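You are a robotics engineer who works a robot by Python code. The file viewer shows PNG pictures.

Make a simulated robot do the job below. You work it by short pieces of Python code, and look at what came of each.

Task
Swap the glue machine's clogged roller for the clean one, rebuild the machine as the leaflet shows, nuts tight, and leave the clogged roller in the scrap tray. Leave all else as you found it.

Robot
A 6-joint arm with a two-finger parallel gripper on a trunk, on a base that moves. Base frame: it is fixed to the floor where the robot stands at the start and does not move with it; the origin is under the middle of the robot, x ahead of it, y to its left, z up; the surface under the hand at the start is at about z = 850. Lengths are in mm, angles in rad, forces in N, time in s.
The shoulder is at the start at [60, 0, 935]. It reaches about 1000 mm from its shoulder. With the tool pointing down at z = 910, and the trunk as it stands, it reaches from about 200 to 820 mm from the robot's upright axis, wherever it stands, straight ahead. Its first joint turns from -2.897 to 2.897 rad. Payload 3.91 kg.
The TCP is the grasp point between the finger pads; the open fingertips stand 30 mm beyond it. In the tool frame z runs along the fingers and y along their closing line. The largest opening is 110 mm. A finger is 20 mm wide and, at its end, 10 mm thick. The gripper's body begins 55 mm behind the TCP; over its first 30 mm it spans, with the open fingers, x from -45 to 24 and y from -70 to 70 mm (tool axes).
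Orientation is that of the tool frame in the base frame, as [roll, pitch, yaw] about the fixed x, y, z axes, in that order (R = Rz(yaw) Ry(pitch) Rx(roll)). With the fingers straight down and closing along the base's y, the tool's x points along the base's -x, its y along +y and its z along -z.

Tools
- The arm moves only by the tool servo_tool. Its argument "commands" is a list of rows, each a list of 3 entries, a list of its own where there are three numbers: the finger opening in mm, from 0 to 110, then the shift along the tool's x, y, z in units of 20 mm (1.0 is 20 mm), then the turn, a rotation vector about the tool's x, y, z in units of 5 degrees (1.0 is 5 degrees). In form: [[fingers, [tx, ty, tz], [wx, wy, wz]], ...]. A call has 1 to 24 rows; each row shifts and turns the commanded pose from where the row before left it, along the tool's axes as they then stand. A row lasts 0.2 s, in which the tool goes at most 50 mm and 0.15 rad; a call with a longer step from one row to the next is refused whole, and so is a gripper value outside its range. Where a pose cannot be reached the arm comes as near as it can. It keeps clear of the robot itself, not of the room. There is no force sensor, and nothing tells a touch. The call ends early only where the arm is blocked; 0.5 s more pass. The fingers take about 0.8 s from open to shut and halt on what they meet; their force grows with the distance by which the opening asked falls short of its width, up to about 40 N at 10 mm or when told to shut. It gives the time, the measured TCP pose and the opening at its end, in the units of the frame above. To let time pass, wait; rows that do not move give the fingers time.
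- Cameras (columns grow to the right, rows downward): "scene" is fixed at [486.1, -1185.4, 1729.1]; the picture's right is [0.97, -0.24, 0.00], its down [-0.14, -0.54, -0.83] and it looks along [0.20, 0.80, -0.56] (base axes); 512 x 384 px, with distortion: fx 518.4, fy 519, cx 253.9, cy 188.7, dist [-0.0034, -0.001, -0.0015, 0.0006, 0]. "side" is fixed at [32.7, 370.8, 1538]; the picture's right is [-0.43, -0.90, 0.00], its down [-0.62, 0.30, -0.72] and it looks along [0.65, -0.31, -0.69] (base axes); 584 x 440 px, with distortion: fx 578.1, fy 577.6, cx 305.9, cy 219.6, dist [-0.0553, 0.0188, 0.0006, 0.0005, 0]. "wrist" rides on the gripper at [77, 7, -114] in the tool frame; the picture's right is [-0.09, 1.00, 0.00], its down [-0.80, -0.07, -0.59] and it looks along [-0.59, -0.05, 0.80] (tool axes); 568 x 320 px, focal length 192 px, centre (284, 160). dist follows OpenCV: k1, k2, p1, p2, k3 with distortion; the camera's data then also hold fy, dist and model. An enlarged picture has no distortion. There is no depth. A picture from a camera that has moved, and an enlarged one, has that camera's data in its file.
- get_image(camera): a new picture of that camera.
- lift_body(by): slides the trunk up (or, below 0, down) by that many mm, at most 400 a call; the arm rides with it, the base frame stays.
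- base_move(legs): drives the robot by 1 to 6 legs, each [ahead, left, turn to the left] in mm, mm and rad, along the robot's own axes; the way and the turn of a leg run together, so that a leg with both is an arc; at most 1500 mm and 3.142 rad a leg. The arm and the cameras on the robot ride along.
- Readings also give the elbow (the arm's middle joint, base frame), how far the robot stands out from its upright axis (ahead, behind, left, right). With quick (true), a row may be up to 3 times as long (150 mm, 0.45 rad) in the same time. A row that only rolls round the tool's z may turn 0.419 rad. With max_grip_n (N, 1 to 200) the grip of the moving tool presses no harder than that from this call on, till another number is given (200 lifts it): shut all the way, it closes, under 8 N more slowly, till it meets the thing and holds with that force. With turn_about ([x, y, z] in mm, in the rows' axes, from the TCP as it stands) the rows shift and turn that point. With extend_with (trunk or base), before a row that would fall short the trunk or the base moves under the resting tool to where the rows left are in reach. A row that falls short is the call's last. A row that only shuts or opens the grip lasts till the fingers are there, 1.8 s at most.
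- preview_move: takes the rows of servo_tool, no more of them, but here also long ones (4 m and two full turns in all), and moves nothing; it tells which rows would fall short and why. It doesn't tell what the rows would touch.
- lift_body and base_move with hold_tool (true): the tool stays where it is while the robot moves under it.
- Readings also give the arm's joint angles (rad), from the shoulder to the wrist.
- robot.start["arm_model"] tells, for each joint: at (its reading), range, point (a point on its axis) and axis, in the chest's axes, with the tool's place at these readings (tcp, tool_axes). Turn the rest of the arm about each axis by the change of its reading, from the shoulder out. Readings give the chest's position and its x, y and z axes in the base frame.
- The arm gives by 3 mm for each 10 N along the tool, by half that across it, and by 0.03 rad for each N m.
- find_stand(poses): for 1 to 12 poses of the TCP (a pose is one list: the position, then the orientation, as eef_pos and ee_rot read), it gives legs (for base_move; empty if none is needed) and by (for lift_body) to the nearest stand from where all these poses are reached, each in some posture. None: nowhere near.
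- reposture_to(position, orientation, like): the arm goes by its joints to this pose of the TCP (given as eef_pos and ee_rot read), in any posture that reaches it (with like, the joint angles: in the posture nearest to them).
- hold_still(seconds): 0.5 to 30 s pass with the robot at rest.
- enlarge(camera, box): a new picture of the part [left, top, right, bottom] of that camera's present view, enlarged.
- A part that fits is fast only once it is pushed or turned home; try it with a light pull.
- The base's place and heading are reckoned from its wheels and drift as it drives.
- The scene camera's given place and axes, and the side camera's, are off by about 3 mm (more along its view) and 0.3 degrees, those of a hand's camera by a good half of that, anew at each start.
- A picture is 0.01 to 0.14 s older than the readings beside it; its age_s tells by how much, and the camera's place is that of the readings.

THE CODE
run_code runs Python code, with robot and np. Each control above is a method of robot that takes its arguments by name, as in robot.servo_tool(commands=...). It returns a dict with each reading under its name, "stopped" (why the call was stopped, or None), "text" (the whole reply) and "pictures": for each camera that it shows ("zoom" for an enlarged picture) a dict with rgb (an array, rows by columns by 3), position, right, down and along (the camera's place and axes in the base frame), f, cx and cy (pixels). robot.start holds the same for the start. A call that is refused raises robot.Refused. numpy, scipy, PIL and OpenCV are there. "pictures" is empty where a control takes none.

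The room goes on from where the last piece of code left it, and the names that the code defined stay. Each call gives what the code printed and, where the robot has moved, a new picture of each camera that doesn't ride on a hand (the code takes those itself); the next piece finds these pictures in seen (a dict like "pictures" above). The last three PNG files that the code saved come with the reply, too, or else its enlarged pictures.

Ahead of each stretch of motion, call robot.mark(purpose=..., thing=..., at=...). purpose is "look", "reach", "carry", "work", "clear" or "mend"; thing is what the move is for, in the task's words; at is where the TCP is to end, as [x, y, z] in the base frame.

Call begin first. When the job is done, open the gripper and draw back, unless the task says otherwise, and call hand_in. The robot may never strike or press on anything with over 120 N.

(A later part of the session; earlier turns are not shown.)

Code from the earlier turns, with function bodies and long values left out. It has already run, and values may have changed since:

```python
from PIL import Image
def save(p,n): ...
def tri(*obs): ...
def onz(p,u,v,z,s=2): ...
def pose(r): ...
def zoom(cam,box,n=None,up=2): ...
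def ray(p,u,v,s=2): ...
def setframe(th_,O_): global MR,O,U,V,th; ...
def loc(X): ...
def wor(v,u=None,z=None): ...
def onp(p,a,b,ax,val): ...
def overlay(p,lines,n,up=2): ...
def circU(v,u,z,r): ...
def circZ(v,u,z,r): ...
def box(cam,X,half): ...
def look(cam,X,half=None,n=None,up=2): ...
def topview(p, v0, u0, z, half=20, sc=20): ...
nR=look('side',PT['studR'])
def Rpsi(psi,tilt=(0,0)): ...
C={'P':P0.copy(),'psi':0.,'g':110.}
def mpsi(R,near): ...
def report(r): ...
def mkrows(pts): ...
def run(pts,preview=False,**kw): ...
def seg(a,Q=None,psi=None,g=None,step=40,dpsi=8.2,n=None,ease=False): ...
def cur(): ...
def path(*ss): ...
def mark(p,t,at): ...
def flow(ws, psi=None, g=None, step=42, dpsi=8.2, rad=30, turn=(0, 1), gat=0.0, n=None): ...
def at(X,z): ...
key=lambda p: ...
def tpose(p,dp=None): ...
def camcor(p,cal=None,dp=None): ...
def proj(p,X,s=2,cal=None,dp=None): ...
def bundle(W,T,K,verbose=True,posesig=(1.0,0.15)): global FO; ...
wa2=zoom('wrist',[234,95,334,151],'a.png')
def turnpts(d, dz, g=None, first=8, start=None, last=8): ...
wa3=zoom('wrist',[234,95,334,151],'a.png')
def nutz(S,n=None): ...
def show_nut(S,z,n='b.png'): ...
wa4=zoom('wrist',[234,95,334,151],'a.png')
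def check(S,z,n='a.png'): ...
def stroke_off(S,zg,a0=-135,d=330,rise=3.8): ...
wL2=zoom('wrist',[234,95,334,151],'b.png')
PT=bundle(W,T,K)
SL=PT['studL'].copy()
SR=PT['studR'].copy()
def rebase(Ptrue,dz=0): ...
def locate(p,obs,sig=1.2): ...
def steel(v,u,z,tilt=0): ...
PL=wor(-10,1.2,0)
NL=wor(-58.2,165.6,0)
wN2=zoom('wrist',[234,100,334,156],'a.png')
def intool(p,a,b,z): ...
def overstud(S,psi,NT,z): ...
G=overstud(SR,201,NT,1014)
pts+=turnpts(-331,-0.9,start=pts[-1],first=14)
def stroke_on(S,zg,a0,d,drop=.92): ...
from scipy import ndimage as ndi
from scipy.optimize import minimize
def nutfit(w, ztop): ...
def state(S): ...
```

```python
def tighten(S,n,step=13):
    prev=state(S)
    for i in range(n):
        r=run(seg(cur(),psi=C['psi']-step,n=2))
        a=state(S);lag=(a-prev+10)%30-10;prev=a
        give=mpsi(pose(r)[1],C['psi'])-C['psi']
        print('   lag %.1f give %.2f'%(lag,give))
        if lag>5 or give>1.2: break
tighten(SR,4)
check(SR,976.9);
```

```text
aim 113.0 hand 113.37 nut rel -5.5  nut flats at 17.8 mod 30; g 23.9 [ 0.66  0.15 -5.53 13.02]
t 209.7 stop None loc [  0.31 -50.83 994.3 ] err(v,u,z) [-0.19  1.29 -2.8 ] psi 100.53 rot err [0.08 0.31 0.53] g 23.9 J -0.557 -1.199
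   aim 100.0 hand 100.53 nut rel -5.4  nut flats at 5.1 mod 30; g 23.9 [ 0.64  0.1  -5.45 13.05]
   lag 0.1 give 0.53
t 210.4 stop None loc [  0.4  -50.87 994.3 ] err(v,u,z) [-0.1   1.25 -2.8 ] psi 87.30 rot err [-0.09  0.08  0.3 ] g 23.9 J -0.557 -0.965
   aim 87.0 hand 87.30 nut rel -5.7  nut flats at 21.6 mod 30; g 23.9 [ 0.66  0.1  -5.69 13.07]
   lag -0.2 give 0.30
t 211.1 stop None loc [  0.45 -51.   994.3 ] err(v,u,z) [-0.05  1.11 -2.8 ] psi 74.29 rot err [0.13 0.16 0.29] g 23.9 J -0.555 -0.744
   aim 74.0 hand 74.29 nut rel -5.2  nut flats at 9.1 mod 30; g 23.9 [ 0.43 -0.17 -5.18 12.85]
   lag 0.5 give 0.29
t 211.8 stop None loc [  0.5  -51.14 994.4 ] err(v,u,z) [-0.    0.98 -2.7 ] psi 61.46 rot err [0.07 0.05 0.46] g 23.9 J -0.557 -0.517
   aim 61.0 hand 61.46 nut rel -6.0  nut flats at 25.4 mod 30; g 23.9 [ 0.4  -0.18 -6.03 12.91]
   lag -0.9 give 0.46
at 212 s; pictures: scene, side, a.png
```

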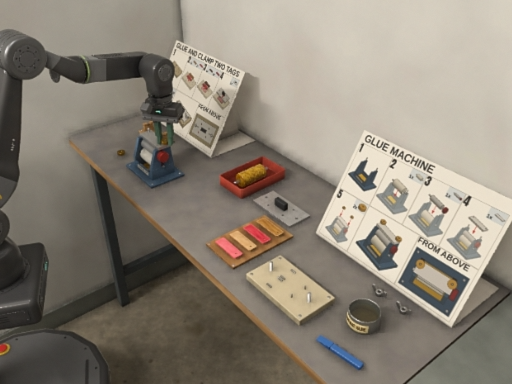

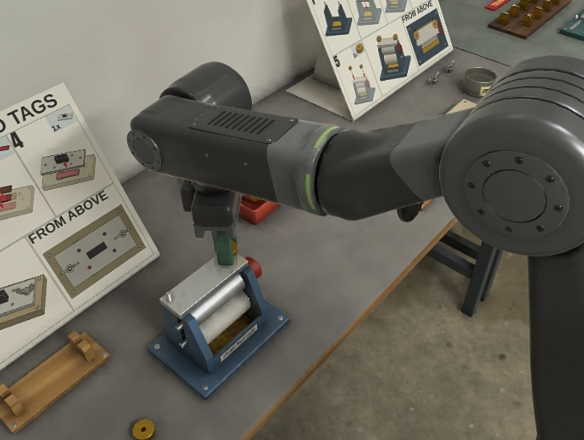

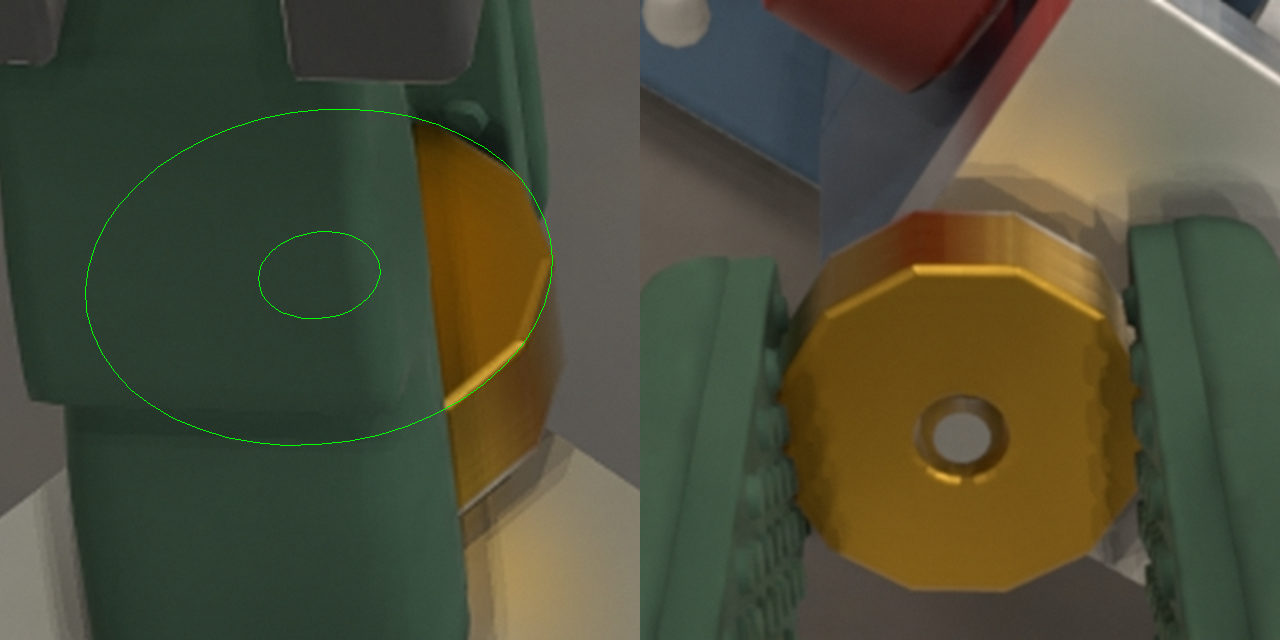

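```python
def tighten(S,n,step=17):
    prev=state(S)
    for i in range(n):
        r=run(seg(cur(),psi=C['psi']-step,n=1))
        a=state(S);lag=(a-prev+8)%30-8;prev=a
        give=mpsi(pose(r)[1],C['psi'])-C['psi']
        print('   lag %.1f give %.2f'%(lag,give))
        if lag>4 or give>1.2: break
tighten(SR,5)
check(SR,976.9);
```

```text
aim 61.0 hand 61.46 nut rel -6.1  nut flats at 25.4 mod 30; g 23.9 [ 0.39 -0.18 -6.08 12.91]
t 212.3 stop None loc [  0.14 -52.18 995.6 ] err(v,u,z) [-0.37 -0.06 -1.5 ] psi 44.50 rot err [-0.03 -0.01  0.5 ] g 23.9 J -0.555 -0.22
   aim 44.0 hand 44.50 nut rel -6.8  nut flats at 7.7 mod 30; g 23.9 [-0.43  0.17 -6.81 12.91]
   lag -0.7 give 0.50
t 213.0 stop None loc [  0.19 -52.31 995.6 ] err(v,u,z) [-0.32 -0.19 -1.5 ] psi 27.36 rot err [ 0.04 -0.06  0.36] g 23.9 J -0.557 0.077
   aim 27.0 hand 27.36 nut rel -6.8  nut flats at 20.6 mod 30; g 23.9 [-0.35  0.23 -6.81 12.89]
   lag -0.0 give 0.36
t 213.6 stop None loc [  0.15 -52.4  995.6 ] err(v,u,z) [-0.36 -0.28 -1.5 ] psi 10.52 rot err [-0.    0.12  0.52] g 23.9 J -0.557 0.374
   aim 10.0 hand 10.52 nut rel -6.8  nut flats at 3.7 mod 30; g 23.9 [-0.29  0.35 -6.85 12.9 ]
   lag -0.0 give 0.52
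t 214.2 stop None loc [  0.06 -52.58 995.6 ] err(v,u,z) [-0.44 -0.47 -1.5 ] psi -6.34 rot err [ 0.03 -0.02  0.66] g 23.9 J -0.555 0.667
   aim -7.0 hand -6.34 nut rel -7.2  nut flats at 16.5 mod 30; g 23.9 [-0.25  0.34 -7.16 12.9 ]
   lag -0.3 give 0.66
t 214.8 stop None loc [  0.02 -52.67 995.6 ] err(v,u,z) [-0.48 -0.56 -1.5 ] psi -23.41 rot err [0.02 0.06 0.59] g 24.2 J -0.557 0.965
   aim -24.0 hand -23.41 nut rel -6.8  nut flats at 29.8 mod 30; g 24.2 [-0.2   0.33 -6.81 12.96]
   lag 0.3 give 0.59
at 215 s; pictures: scene, side, a.png
```

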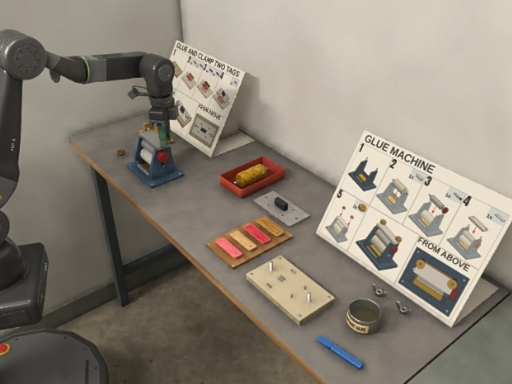

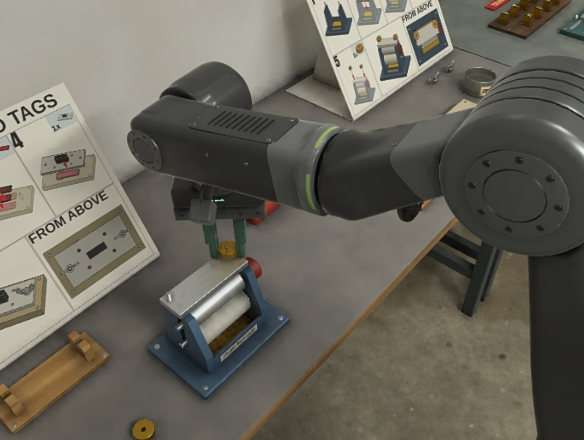

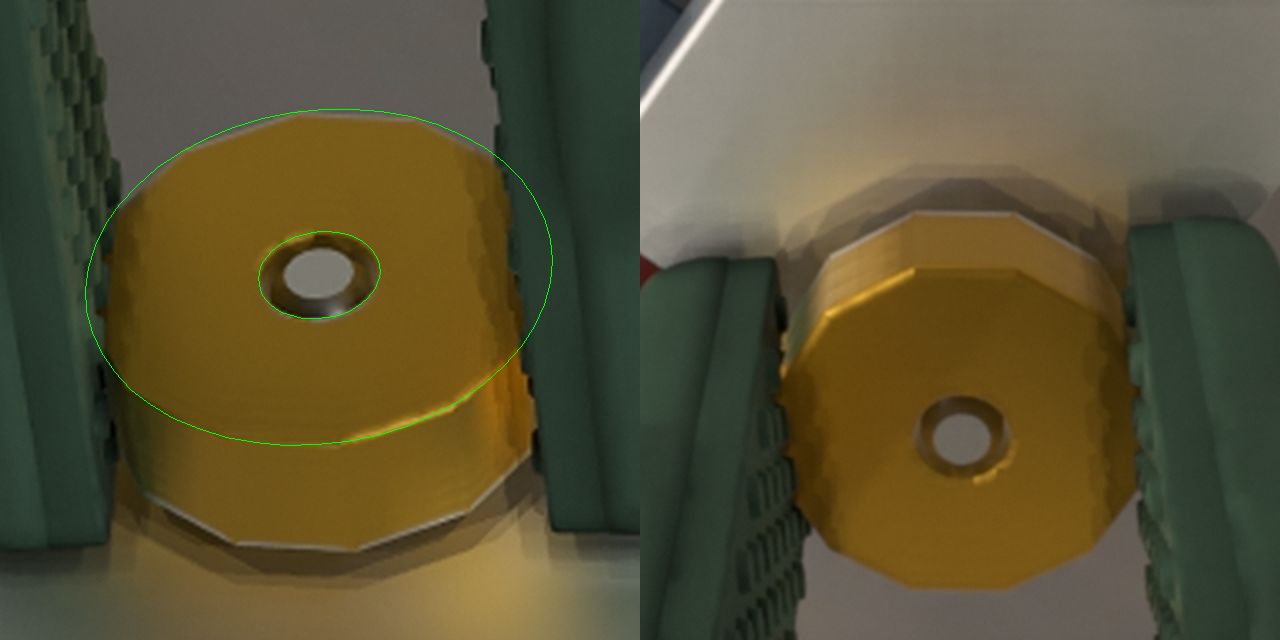

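```python
def nutfit_side(p,S,z0=976.9,arcs=((-80,60),(140,230))):
    g=ndi.gaussian_filter(p['rgb'].astype(float),(0.8,0.8,0))
    G=np.sqrt(np.sqrt((ndi.sobel(g,0)**2+ndi.sobel(g,1)**2).sum(2)))
    b=np.radians(np.concatenate([np.linspace(a,c,90) for a,c in arcs]));l=loc(S)
    def sc(x):
        rr=12.95/np.cos((b-np.radians(x[1])+np.pi/12)%(np.pi/6)-np.pi/12)
        q=proj(p,wor(np.c_[l[0]+rr*np.cos(b),l[1]+rr*np.sin(b),np.full_like(b,x[0])]),1)-.5
        return -ndi.map_coordinates(G,[q[:,1],q[:,0]],order=1).mean()
    return min((sc([z,a]),z,a) for z in np.arange(z0-1,z0+1,.03) for a in np.arange(0,30,.5))[1:]
bx=box('side',PT['studR'],49)
now=look('side',wor(0.2,-52.05,976.72),49)
print(now['cx'],now['cy'],nR['cx'],nR['cy'])
print(nutfit_side(nR,SR,arcs=((-10,50),(190,240))),nutfit_side(now,SR,arcs=((-10,50),(190,240))))
A=topview(nR,0,-52.16,976.9,6,45);B=topview(now,0,-52.16,976.9,6,45)
im=np.hstack([A,B]).copy();im[270,:]=(0,255,0);im[:,270]=(0,255,0);im[:,810]=(0,255,0);Image.fromarray(im).save('a.png')
```

```text
772.8 58.2 767.4 58.1
(np.float64(976.6499999999993), np.float64(22.5)) (np.float64(976.6499999999993), np.float64(29.0))
at 215 s; pictures: a.png
```

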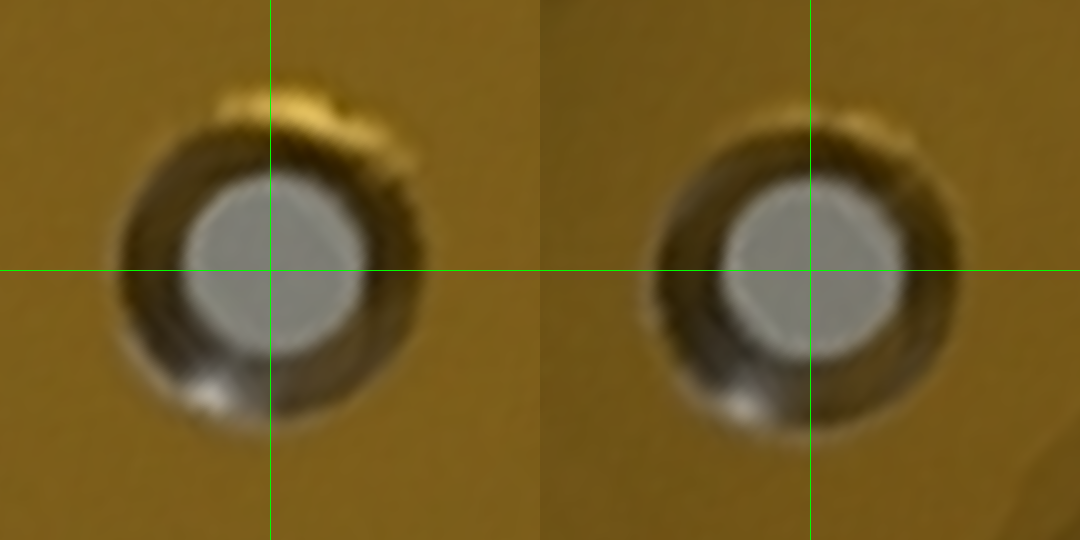

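```python
tighten(SR,4)
check(SR,976.9);
```

```text
aim -24.0 hand -23.41 nut rel -6.8  nut flats at 29.8 mod 30; g 24.2 [-0.2   0.34 -6.76 12.96]
t 215.5 stop None loc [ -0.07 -52.63 995.7 ] err(v,u,z) [-0.57 -0.52 -1.4 ] psi -40.08 rot err [-0.01  0.29  0.92] g 24.2 J -0.557 1.257
   aim -41.0 hand -40.08 nut rel -6.8  nut flats at 13.1 mod 30; g 24.2 [-0.34  0.29 -6.81 13.  ]
   lag -0.1 give 0.92
t 216.2 stop None loc [ -0.03 -52.54 994.9 ] err(v,u,z) [-0.53 -0.42 -2.2 ] psi -56.99 rot err [-0.17  0.36  1.01] g 24.2 J -0.557 1.555
   aim -58.0 hand -56.99 nut rel -5.5  nut flats at 27.5 mod 30; g 24.2 [ 0.22  0.07 -5.5  13.05]
   lag 1.3 give 1.01
t 216.7 stop None loc [ -0.12 -52.5  994.9 ] err(v,u,z) [-0.62 -0.38 -2.2 ] psi -73.83 rot err [-0.15  0.17  1.17] g 24.2 J -0.557 1.845
   aim -75.0 hand -73.83 nut rel -5.5  nut flats at 10.7 mod 30; g 24.2 [ 0.21  0.04 -5.49 13.06]
   lag 0.0 give 1.17
t 217.3 stop None loc [ -0.25 -52.55 994.9 ] err(v,u,z) [-0.76 -0.43 -2.2 ] psi -91.08 rot err [-0.04  0.44  0.92] g 24.3 J -0.557 2.145
   aim -92.0 hand -91.08 nut rel -4.2  nut flats at 24.7 mod 30; g 24.3 [ 0.54 -0.13 -4.22 12.78]
   lag 1.3 give 0.92
at 217 s; pictures: scene, side, a.png
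```

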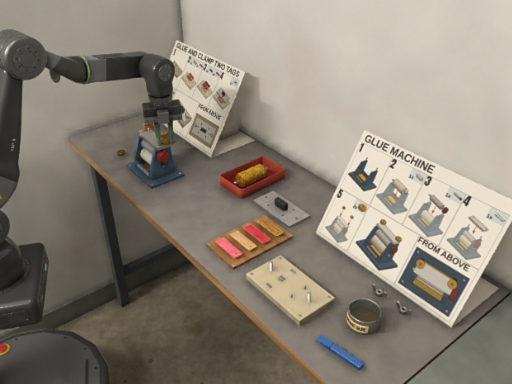

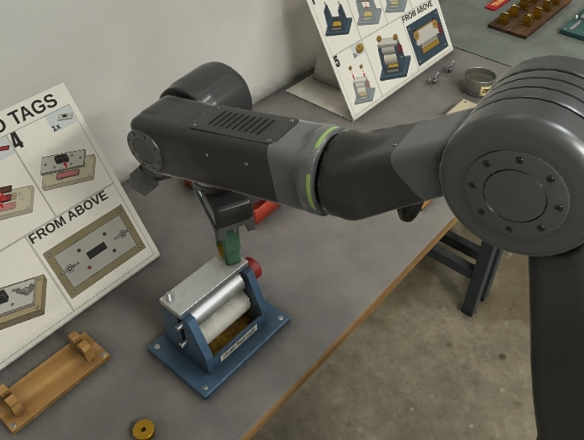

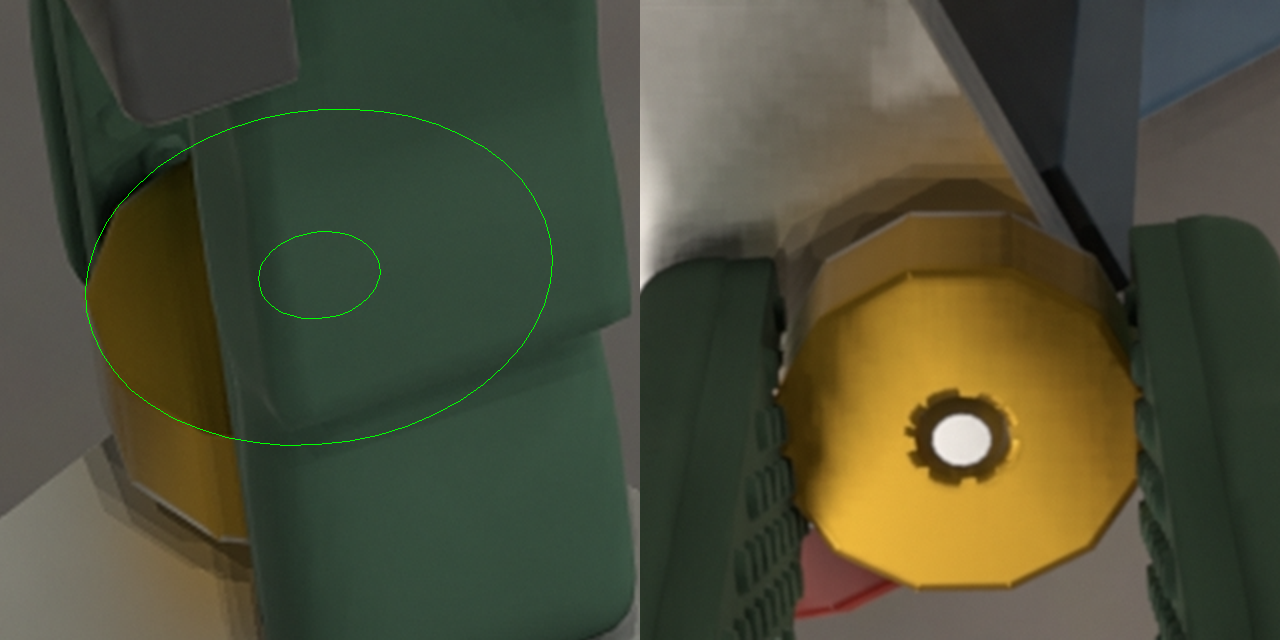

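```python
def tighten(S,n,step=17,gmax=1.9):
    prev=state(S)
    for i in range(n):
        r=run(seg(cur(),psi=C['psi']-step,n=1))
        a=state(S);lag=(a-prev+8)%30-8;prev=a
        give=mpsi(pose(r)[1],C['psi'])-C['psi']
        print('   lag %.1f give %.2f'%(lag,give))
        if lag>5 or give>gmax: break
tighten(SR,2,step=22)
check(SR,976.6);
```

```text
aim -92.0 hand -91.08 nut rel -4.2  nut flats at 24.7 mod 30; g 24.3 [ 0.54 -0.13 -4.22 12.78]
t 218.0 stop None loc [ -0.98 -52.22 994.6 ] err(v,u,z) [-1.48 -0.1  -2.5 ] psi -112.97 rot err [-0.07  0.47  1.04] g 25.0 J -0.557 2.529
   aim -114.0 hand -112.97 nut rel 1.9  nut flats at 8.9 mod 30; g 25.0 [ 0.99 -0.38  1.91 12.72]
   lag 6.1 give 1.03
at 218 s; pictures: scene, side, a.png
```

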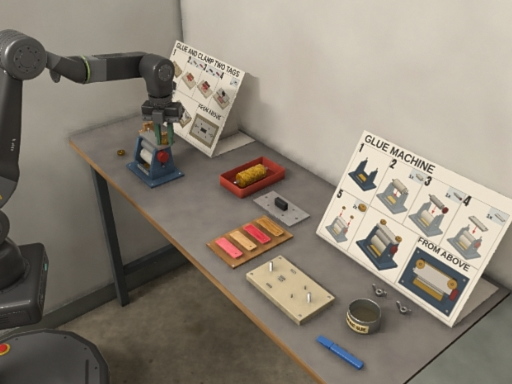

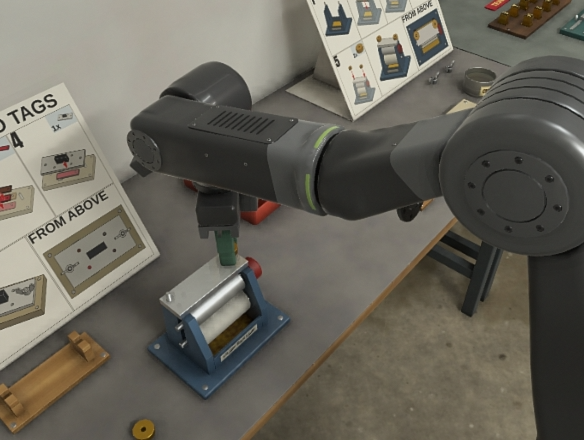

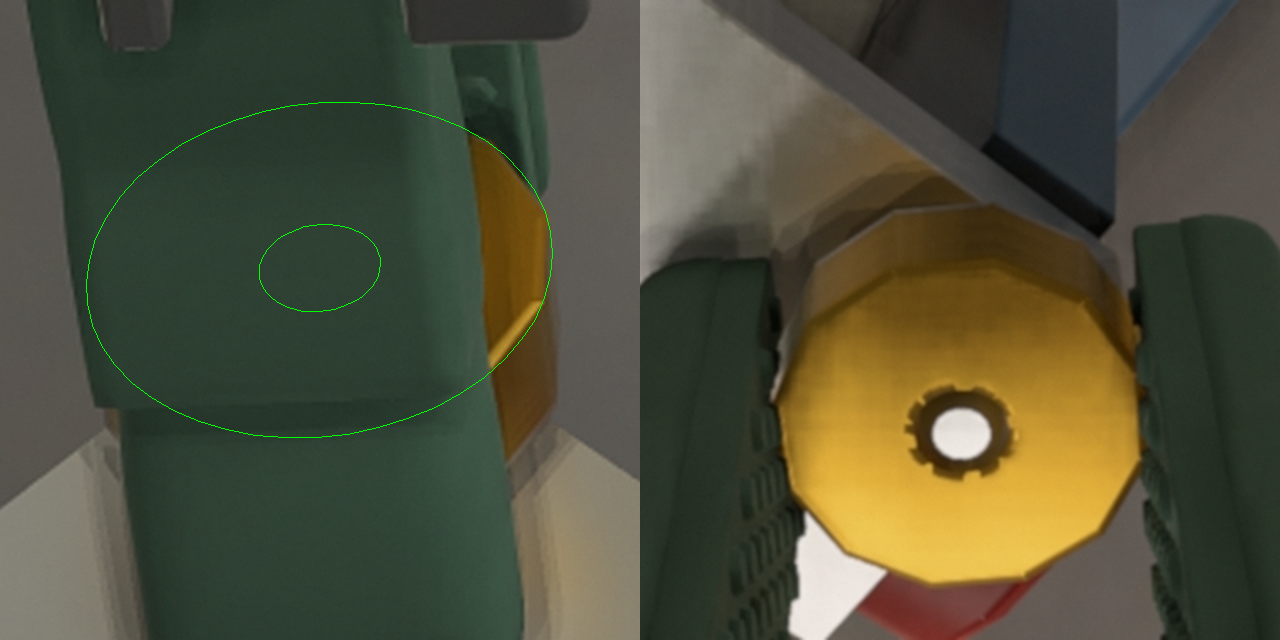

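```python
tighten(SR,1,step=20)
check(SR,976.6);
```

```text
aim -114.0 hand -112.97 nut rel 1.9  nut flats at 9.0 mod 30; g 25.0 [ 0.99 -0.4   1.95 12.71]
t 218.7 stop None loc [ -0.05 -51.87 995.7 ] err(v,u,z) [-0.56  0.25 -1.4 ] psi -133.53 rot err [-0.19  0.23  0.47] g 25.9 J -0.557 2.89
   aim -134.0 hand -133.53 nut rel -12.1  nut flats at 4.4 mod 30; g 25.9 [ -0.49  -0.12 -12.11  12.73]
   lag 15.9 give 0.47
at 219 s; pictures: scene, side, a.png
```

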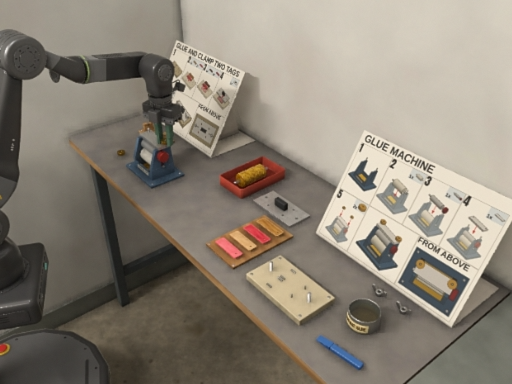

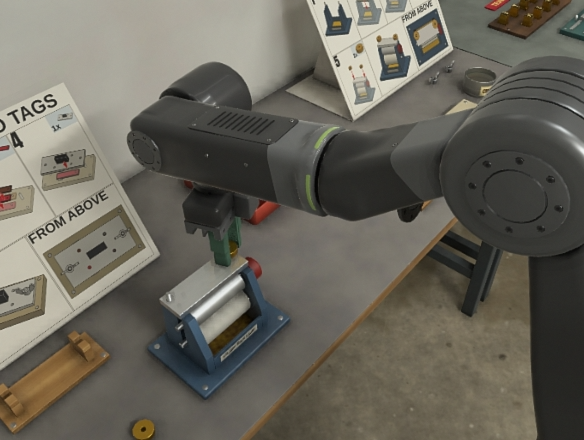

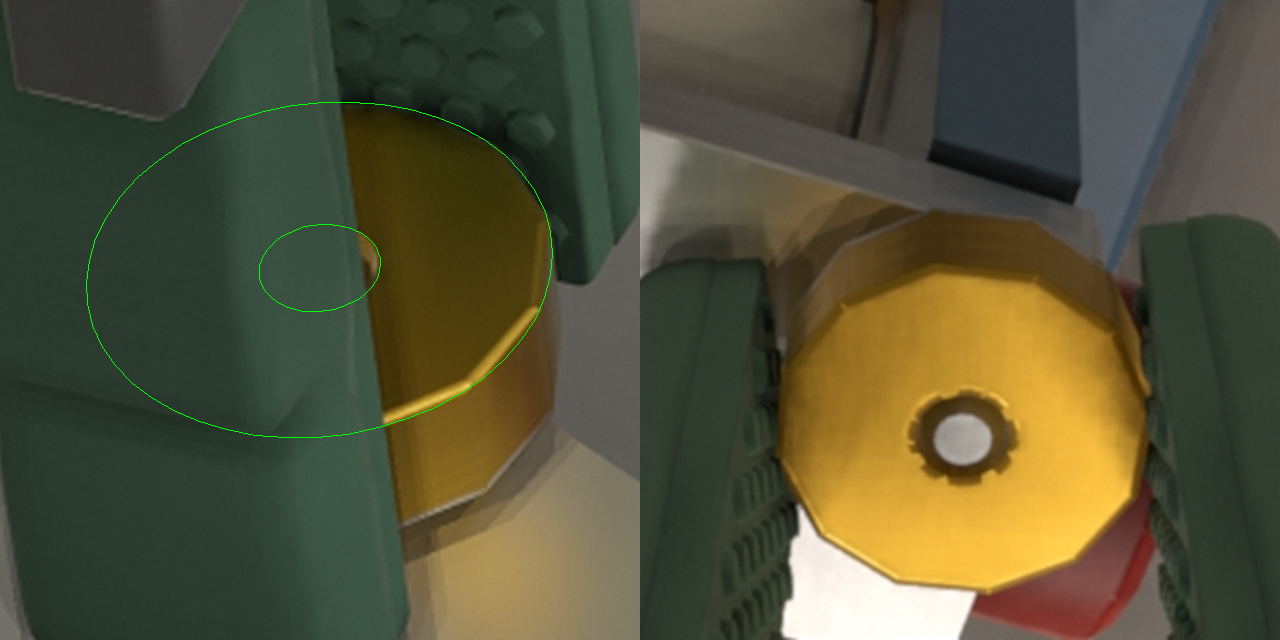

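```python
mark('clear','right nut',at(SR,1030))
r=run(path(dict(g=42)))
mark('reach','left nut',at(NL,883))
C['P']=C['P']+np.array([0,0,-1.0])-0.5*V
pts=flow([at(SR,1050),wor(-40,100,1045),at(NL,1010),at(NL,905)],psi=51.6,turn=(.05,.9),dpsi=8.5,rad=35)
print(len(pts),np.array([np.r_[loc(p[0]),p[1]] for p in pts]).round(0).tolist())
r=run(pts)
wM=zoom('wrist',[214,70,354,149],'a.png');cM=look('scene',at(PL,965),43,'b.png')
print(proj(wM,at(NL,863.1)))
```

```text
t 219.4 stop None loc [  0.28 -52.35 995.6 ] err(v,u,z) [-0.23 -0.23 -1.5 ] psi -133.59 rot err [-0.01  0.12  0.41] g 41.4 J -0.555 2.89
26 [[0.0, -52.0, 1012.0, -134.0], [-0.0, -52.0, 1027.0, -127.0], [-1.0, -48.0, 1040.0, -119.0], [-4.0, -37.0, 1048.0, -110.0], [-8.0, -23.0, 1049.0, -102.0], [-11.0, -10.0, 1049.0, -94.0], [-15.0, 4.0, 1048.0, -86.0], [-18.0, 17.0, 1048.0, -78.0], [-22.0, 31.0, 1047.0, -69.0], [-25.0, 45.0, 1047.0, -61.0], [-29.0, 58.0, 1046.0, -53.0], [-33.0, 72.0, 1046.0, -45.0], [-36.0, 85.0, 1044.0, -37.0], [-40.0, 98.0, 1041.0, -29.0], [-43.0, 111.0, 1037.0, -20.0], [-47.0, 124.0, 1032.0, -12.0], [-50.0, 136.0, 1026.0, -4.0], [-53.0, 147.0, 1018.0, 4.0], [-56.0, 156.0, 1008.0, 12.0], [-57.0, 162.0, 995.0, 21.0], [-58.0, 165.0, 982.0, 29.0], [-58.0, 166.0, 968.0, 37.0], [-58.0, 166.0, 954.0, 45.0], [-58.0, 166.0, 937.0, 52.0], [-58.0, 166.0, 916.0, 52.0], [-58.0, 166.0, 905.0, 52.0]]
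t 224.6 stop None loc [-59.25 165.85 934.8 ] err(v,u,z) [-1.05  0.25 -2.15] psi 52.06 rot err [-0.11  0.01  0.46] g 41.7 J -0.974 0.066
t 225.4 stop None loc [-60.91 166.06 903.5 ] err(v,u,z) [-2.71  0.46 -1.5 ] psi 51.83 rot err [-0.18 -0.09  0.23] g 41.7 J -0.972 0.068
[558.49 473.13]
at 225 s; pictures: scene, side, a.png, b.png
```

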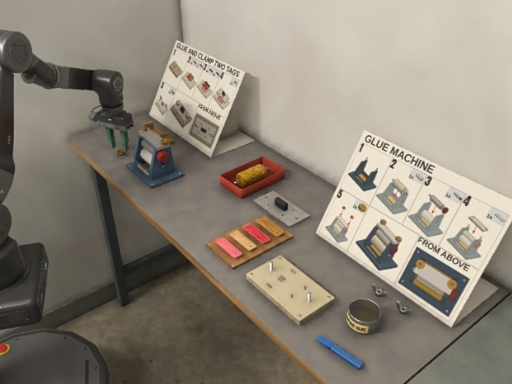

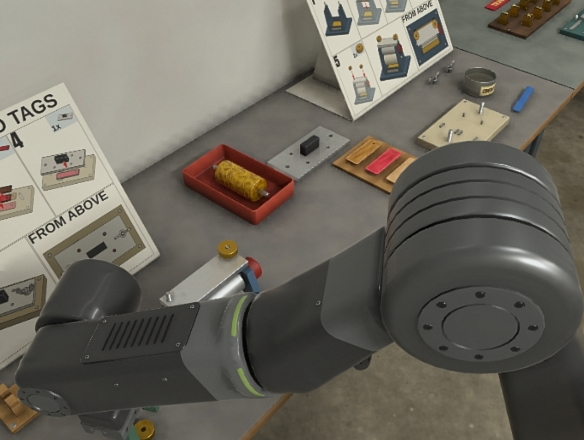

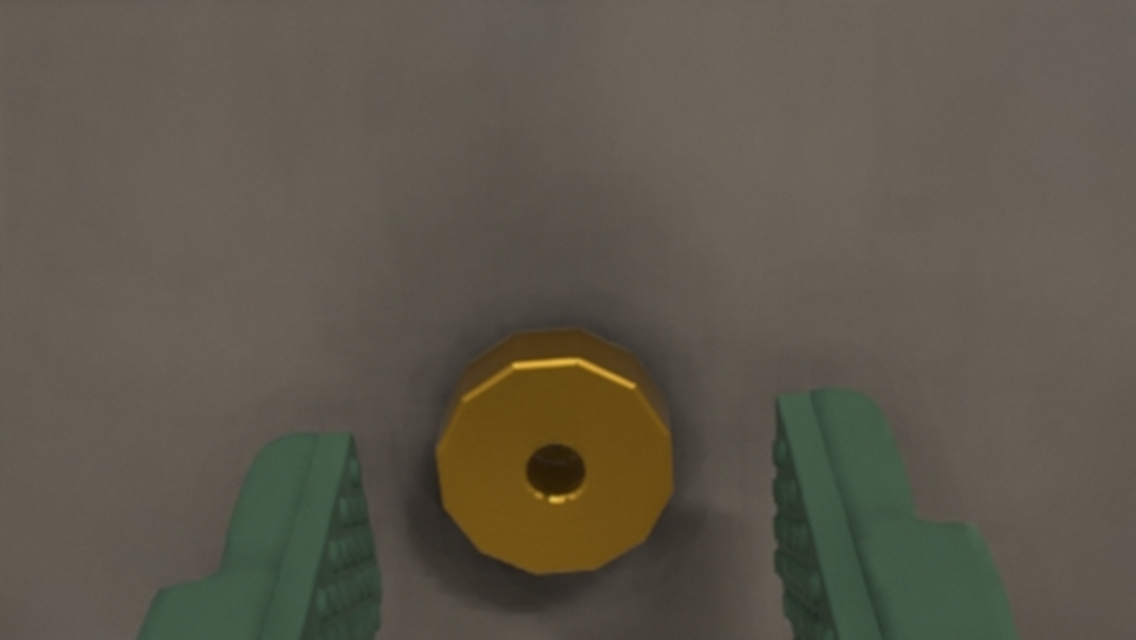

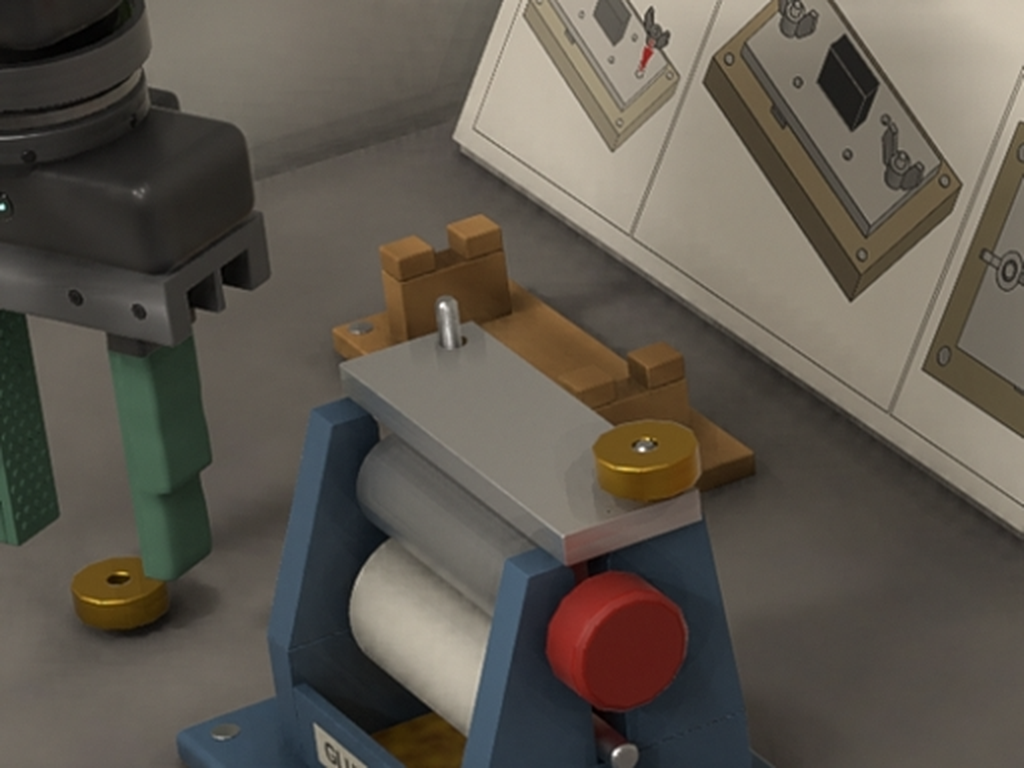

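```python
X=onz(wM,555,470,863.1);d=X-wM['P'];print('nut from tcp',d@MR,d@wM['R'])
C['P']=np.array([NL[0]-.8*d[0],NL[1]-.8*d[1],903.9])
mark('reach','left nut',at(NL,883))
pts=path(dict(Q=at(NL,883.0),n=3,ease=True));pts+=seg(pts[-1],g=0)
r=run(pts)
wM2=zoom('wrist',[234,100,334,156],'a.png');print(nutfit(wM2,863.1))
```

```text
nut from tcp [  2.5   -0.97 -40.4 ] [-1.77 -1.86 40.41]
t 227.2 stop None loc [-57.01 164.73 881.6 ] err(v,u,z) [ 1.19 -0.87 -1.4 ] psi 51.83 rot err [-0.24  0.01  0.23] g 25.5 J -0.969 0.065
[ 0.69  0.15 -0.8  13.01]
at 227 s; pictures: scene, side, a.png
```

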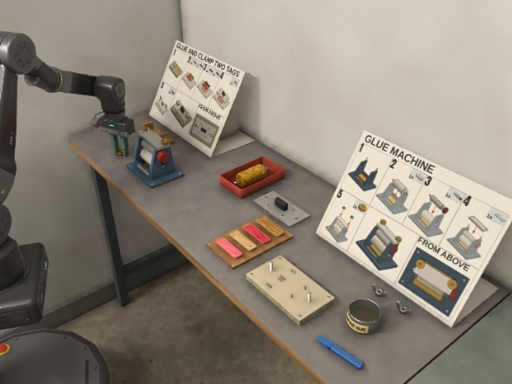

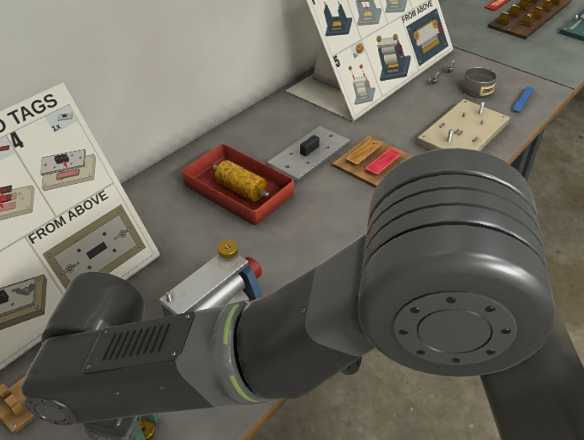

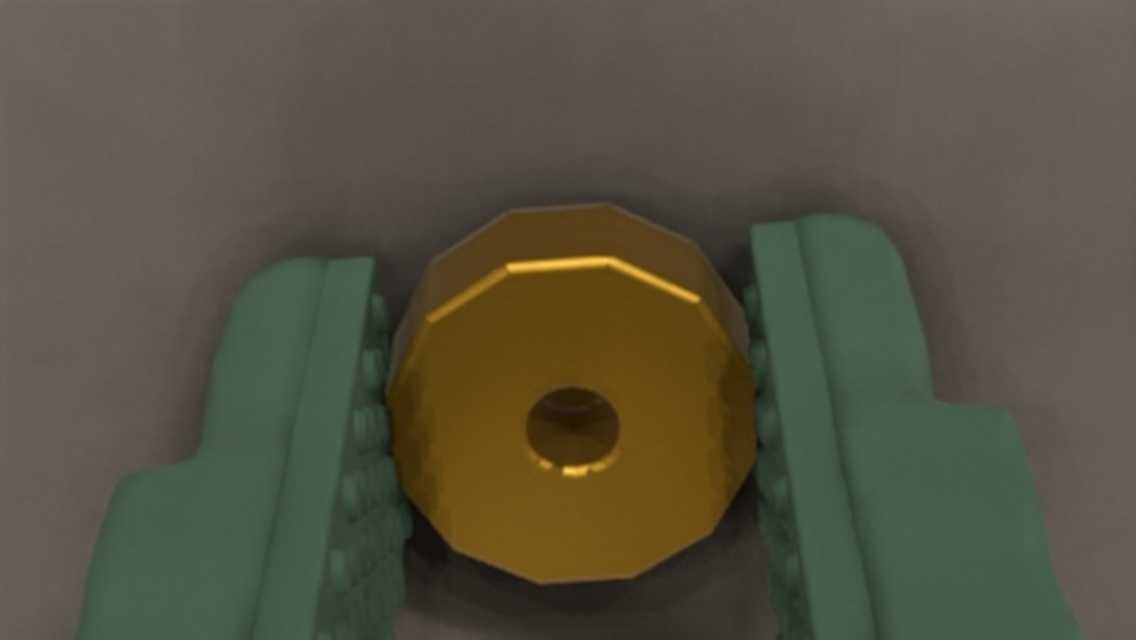

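```python
NT=np.array([0.3,0.1,19.0])
C['P']=wor(-57.7,165.2,882.3)
G=overstud(SL,211,NT,1014)
mark('carry','left nut',at(G,1000))
up=path(dict(Q=at(C['P'],889),n=1))
sv=cur();C['P']=up[-1][0]
pts=flow([at(C['P'],1045),at(G,1042),at(G,1019)],psi=211,turn=(.03,.95),dpsi=8.5,rad=50)
C['P']=sv[0];pts=up+pts;pts+=seg(pts[-1],Q=G,n=1)
print(len(pts),np.array([np.r_[loc(p[0]),p[1]] for p in pts]).round(0).tolist())
r=run(pts)
wK=zoom('wrist',[184,20,484,190],'a.png');sK=look('side',at(SL,985),35,'b.png');cK=look('scene',at(SL,985),30,'c.png')
print([proj(wK,PT[k]).round(1) for k in('studL','studR','scrBL','scrBR')])
```

```text
23 [[-58.0, 165.0, 889.0, 52.0], [-58.0, 165.0, 903.0, 55.0], [-58.0, 165.0, 916.0, 63.0], [-58.0, 165.0, 930.0, 71.0], [-58.0, 165.0, 943.0, 80.0], [-58.0, 165.0, 957.0, 88.0], [-58.0, 165.0, 970.0, 96.0], [-58.0, 165.0, 984.0, 105.0], [-58.0, 165.0, 997.0, 113.0], [-57.0, 164.0, 1011.0, 121.0], [-55.0, 160.0, 1023.0, 129.0], [-51.0, 152.0, 1034.0, 138.0], [-46.0, 142.0, 1040.0, 146.0], [-40.0, 130.0, 1043.0, 154.0], [-34.0, 118.0, 1044.0, 163.0], [-28.0, 106.0, 1043.0, 171.0], [-22.0, 94.0, 1043.0, 179.0], [-15.0, 82.0, 1043.0, 188.0], [-9.0, 70.0, 1042.0, 196.0], [-3.0, 58.0, 1041.0, 204.0], [-0.0, 52.0, 1030.0, 211.0], [-0.0, 52.0, 1019.0, 211.0], [-0.0, 52.0, 1014.0, 211.0]]
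t 232.1 stop None loc [   0.58   53.41 1015.2 ] err(v,u,z) [0.89 1.18 1.2 ] psi 211.34 rot err [-0.13 -0.13  0.34] g 25.5 J -0.742 -2.948
[array([385.6, 406. ]), array([820.3, 417.3]), array([321.7, 177.8]), array([745.5, 191.7])]
at 232 s; pictures: scene, side, a.png, b.png, c.png
```

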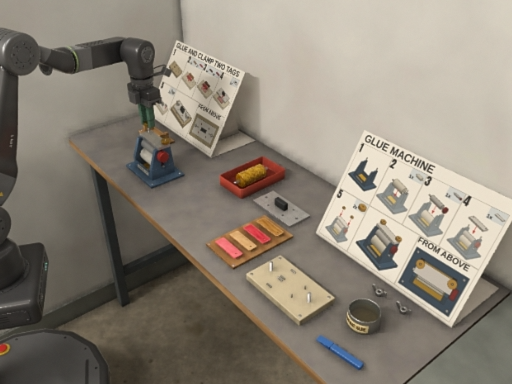

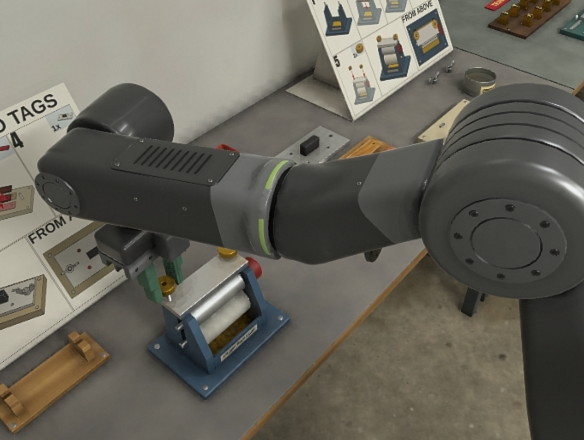

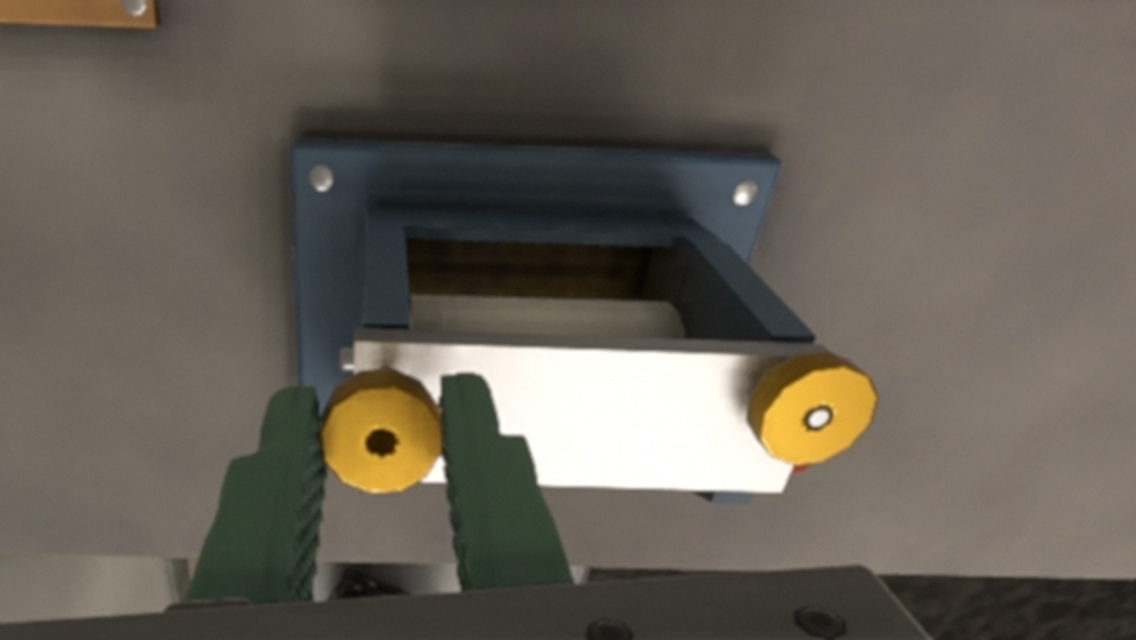

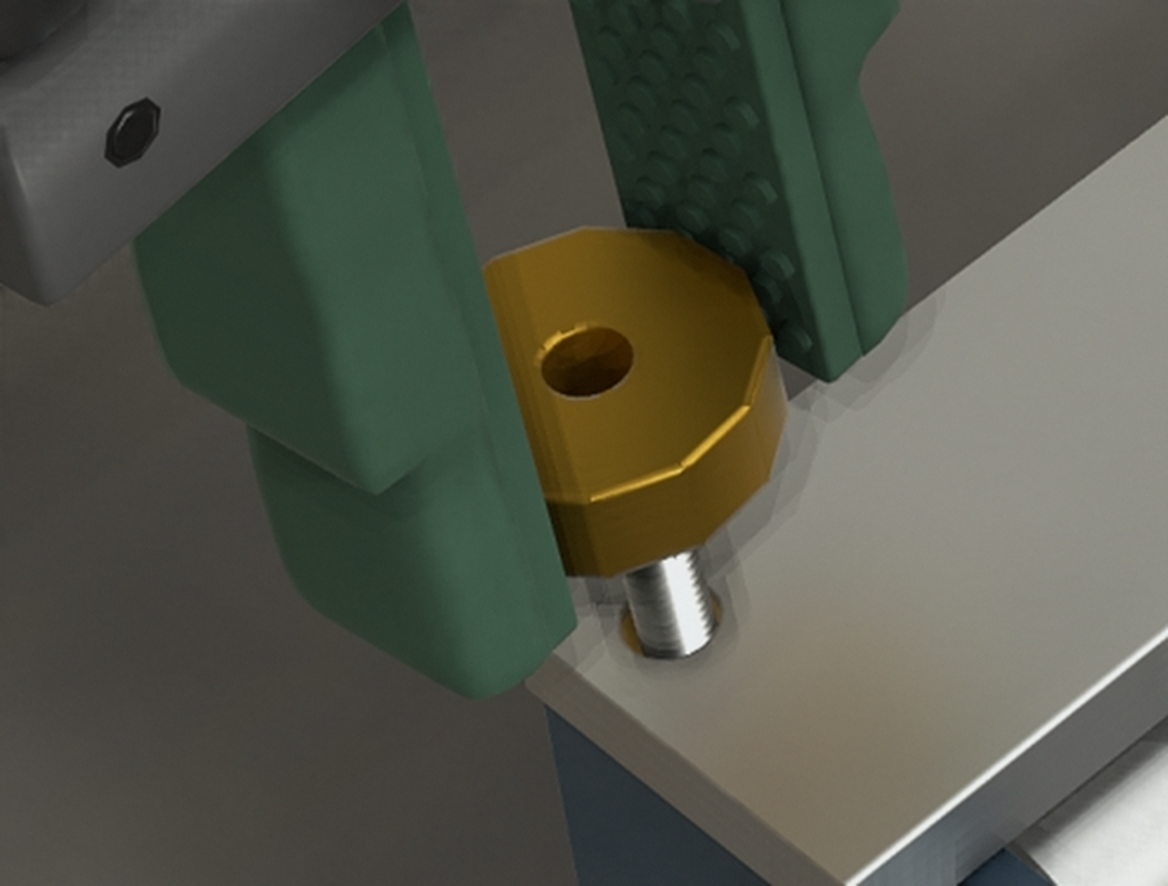

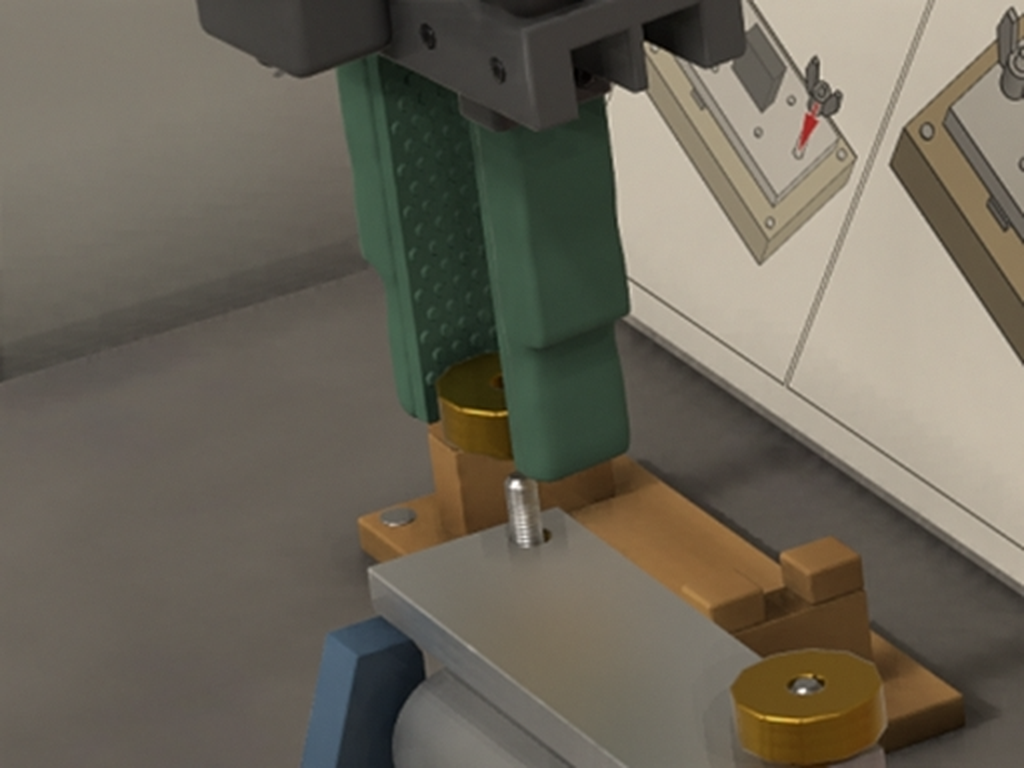

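```python
Pt=locate(wK,[(SR,819,417),(PT['scrBL'],321,178),(PT['scrBR'],744,193)])
X,e=tri((wK,382,442),(sK,587,361));print('nut top',loc(X),e,'in tool',(X-Pt)@tpose(wK)[1])
X2=Pt+tpose(wK)[1]@NT;print('by grip',loc(X2),'stud',loc(SL))
d=(X+X2)/2-SL;d[2]=0;print(d@MR)
assert np.linalg.norm(d)<2.5
C['P']=C['P']+0.75*d
r=run(path(dict(Q=at(G,1011.5),n=1),dict(Q=at(G,998.0),n=4)))
check(SL,981.0);
```

```text
true tool [   0.64   53.27 1015.41] psi 211.37 corr [ 0.06 -0.14  0.21] [-0.03 -0.05  0.03] res 0.6
nut top [  0.81  53.15 995.52] [0.17 0.17] in tool [ 0.1   0.07 19.89]
by grip [  1.01  53.15 996.41] stud [  0.    52.16 976.96]
[0.91 0.99 0.  ]
t 233.4 stop None loc [  -0.54   52.16 1002.2 ] err(v,u,z) [-0.23 -0.07  4.2 ] psi 211.23 rot err [-0.01 -0.23  0.23] g 25.5 J -0.738 -2.948
at 233 s; pictures: scene, side, a.png
```

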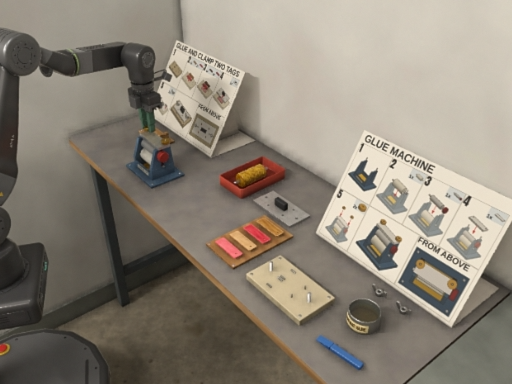

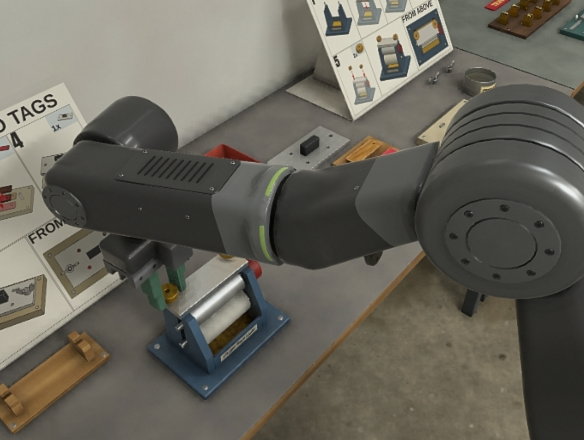

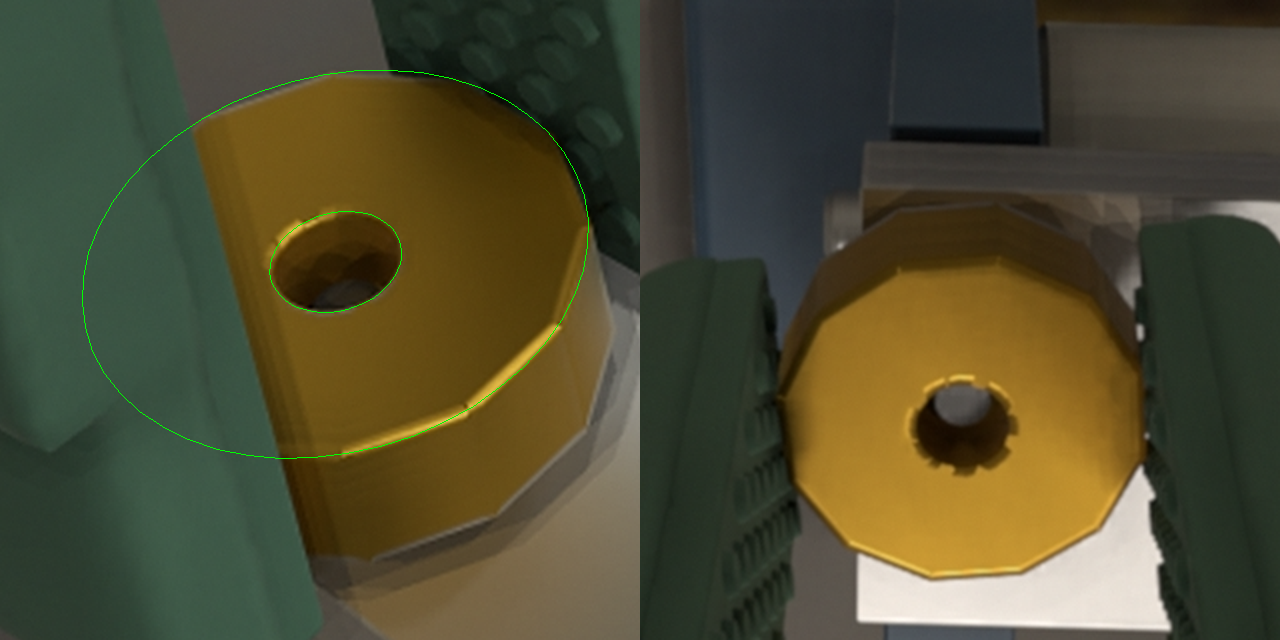

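```python
mark('work','screw on left nut',at(SL,999))
r=run(turnpts(-338,-0.5))
check(SL,980.05);
```

```text
t 237.0 stop None loc [   0.22   52.14 1000.6 ] err(v,u,z) [ 0.53 -0.09  3.1 ] psi -126.37 rot err [ 0.11 -0.27  0.63] g 25.5 J -0.738 2.944
at 237 s; pictures: scene, side, a.png
```

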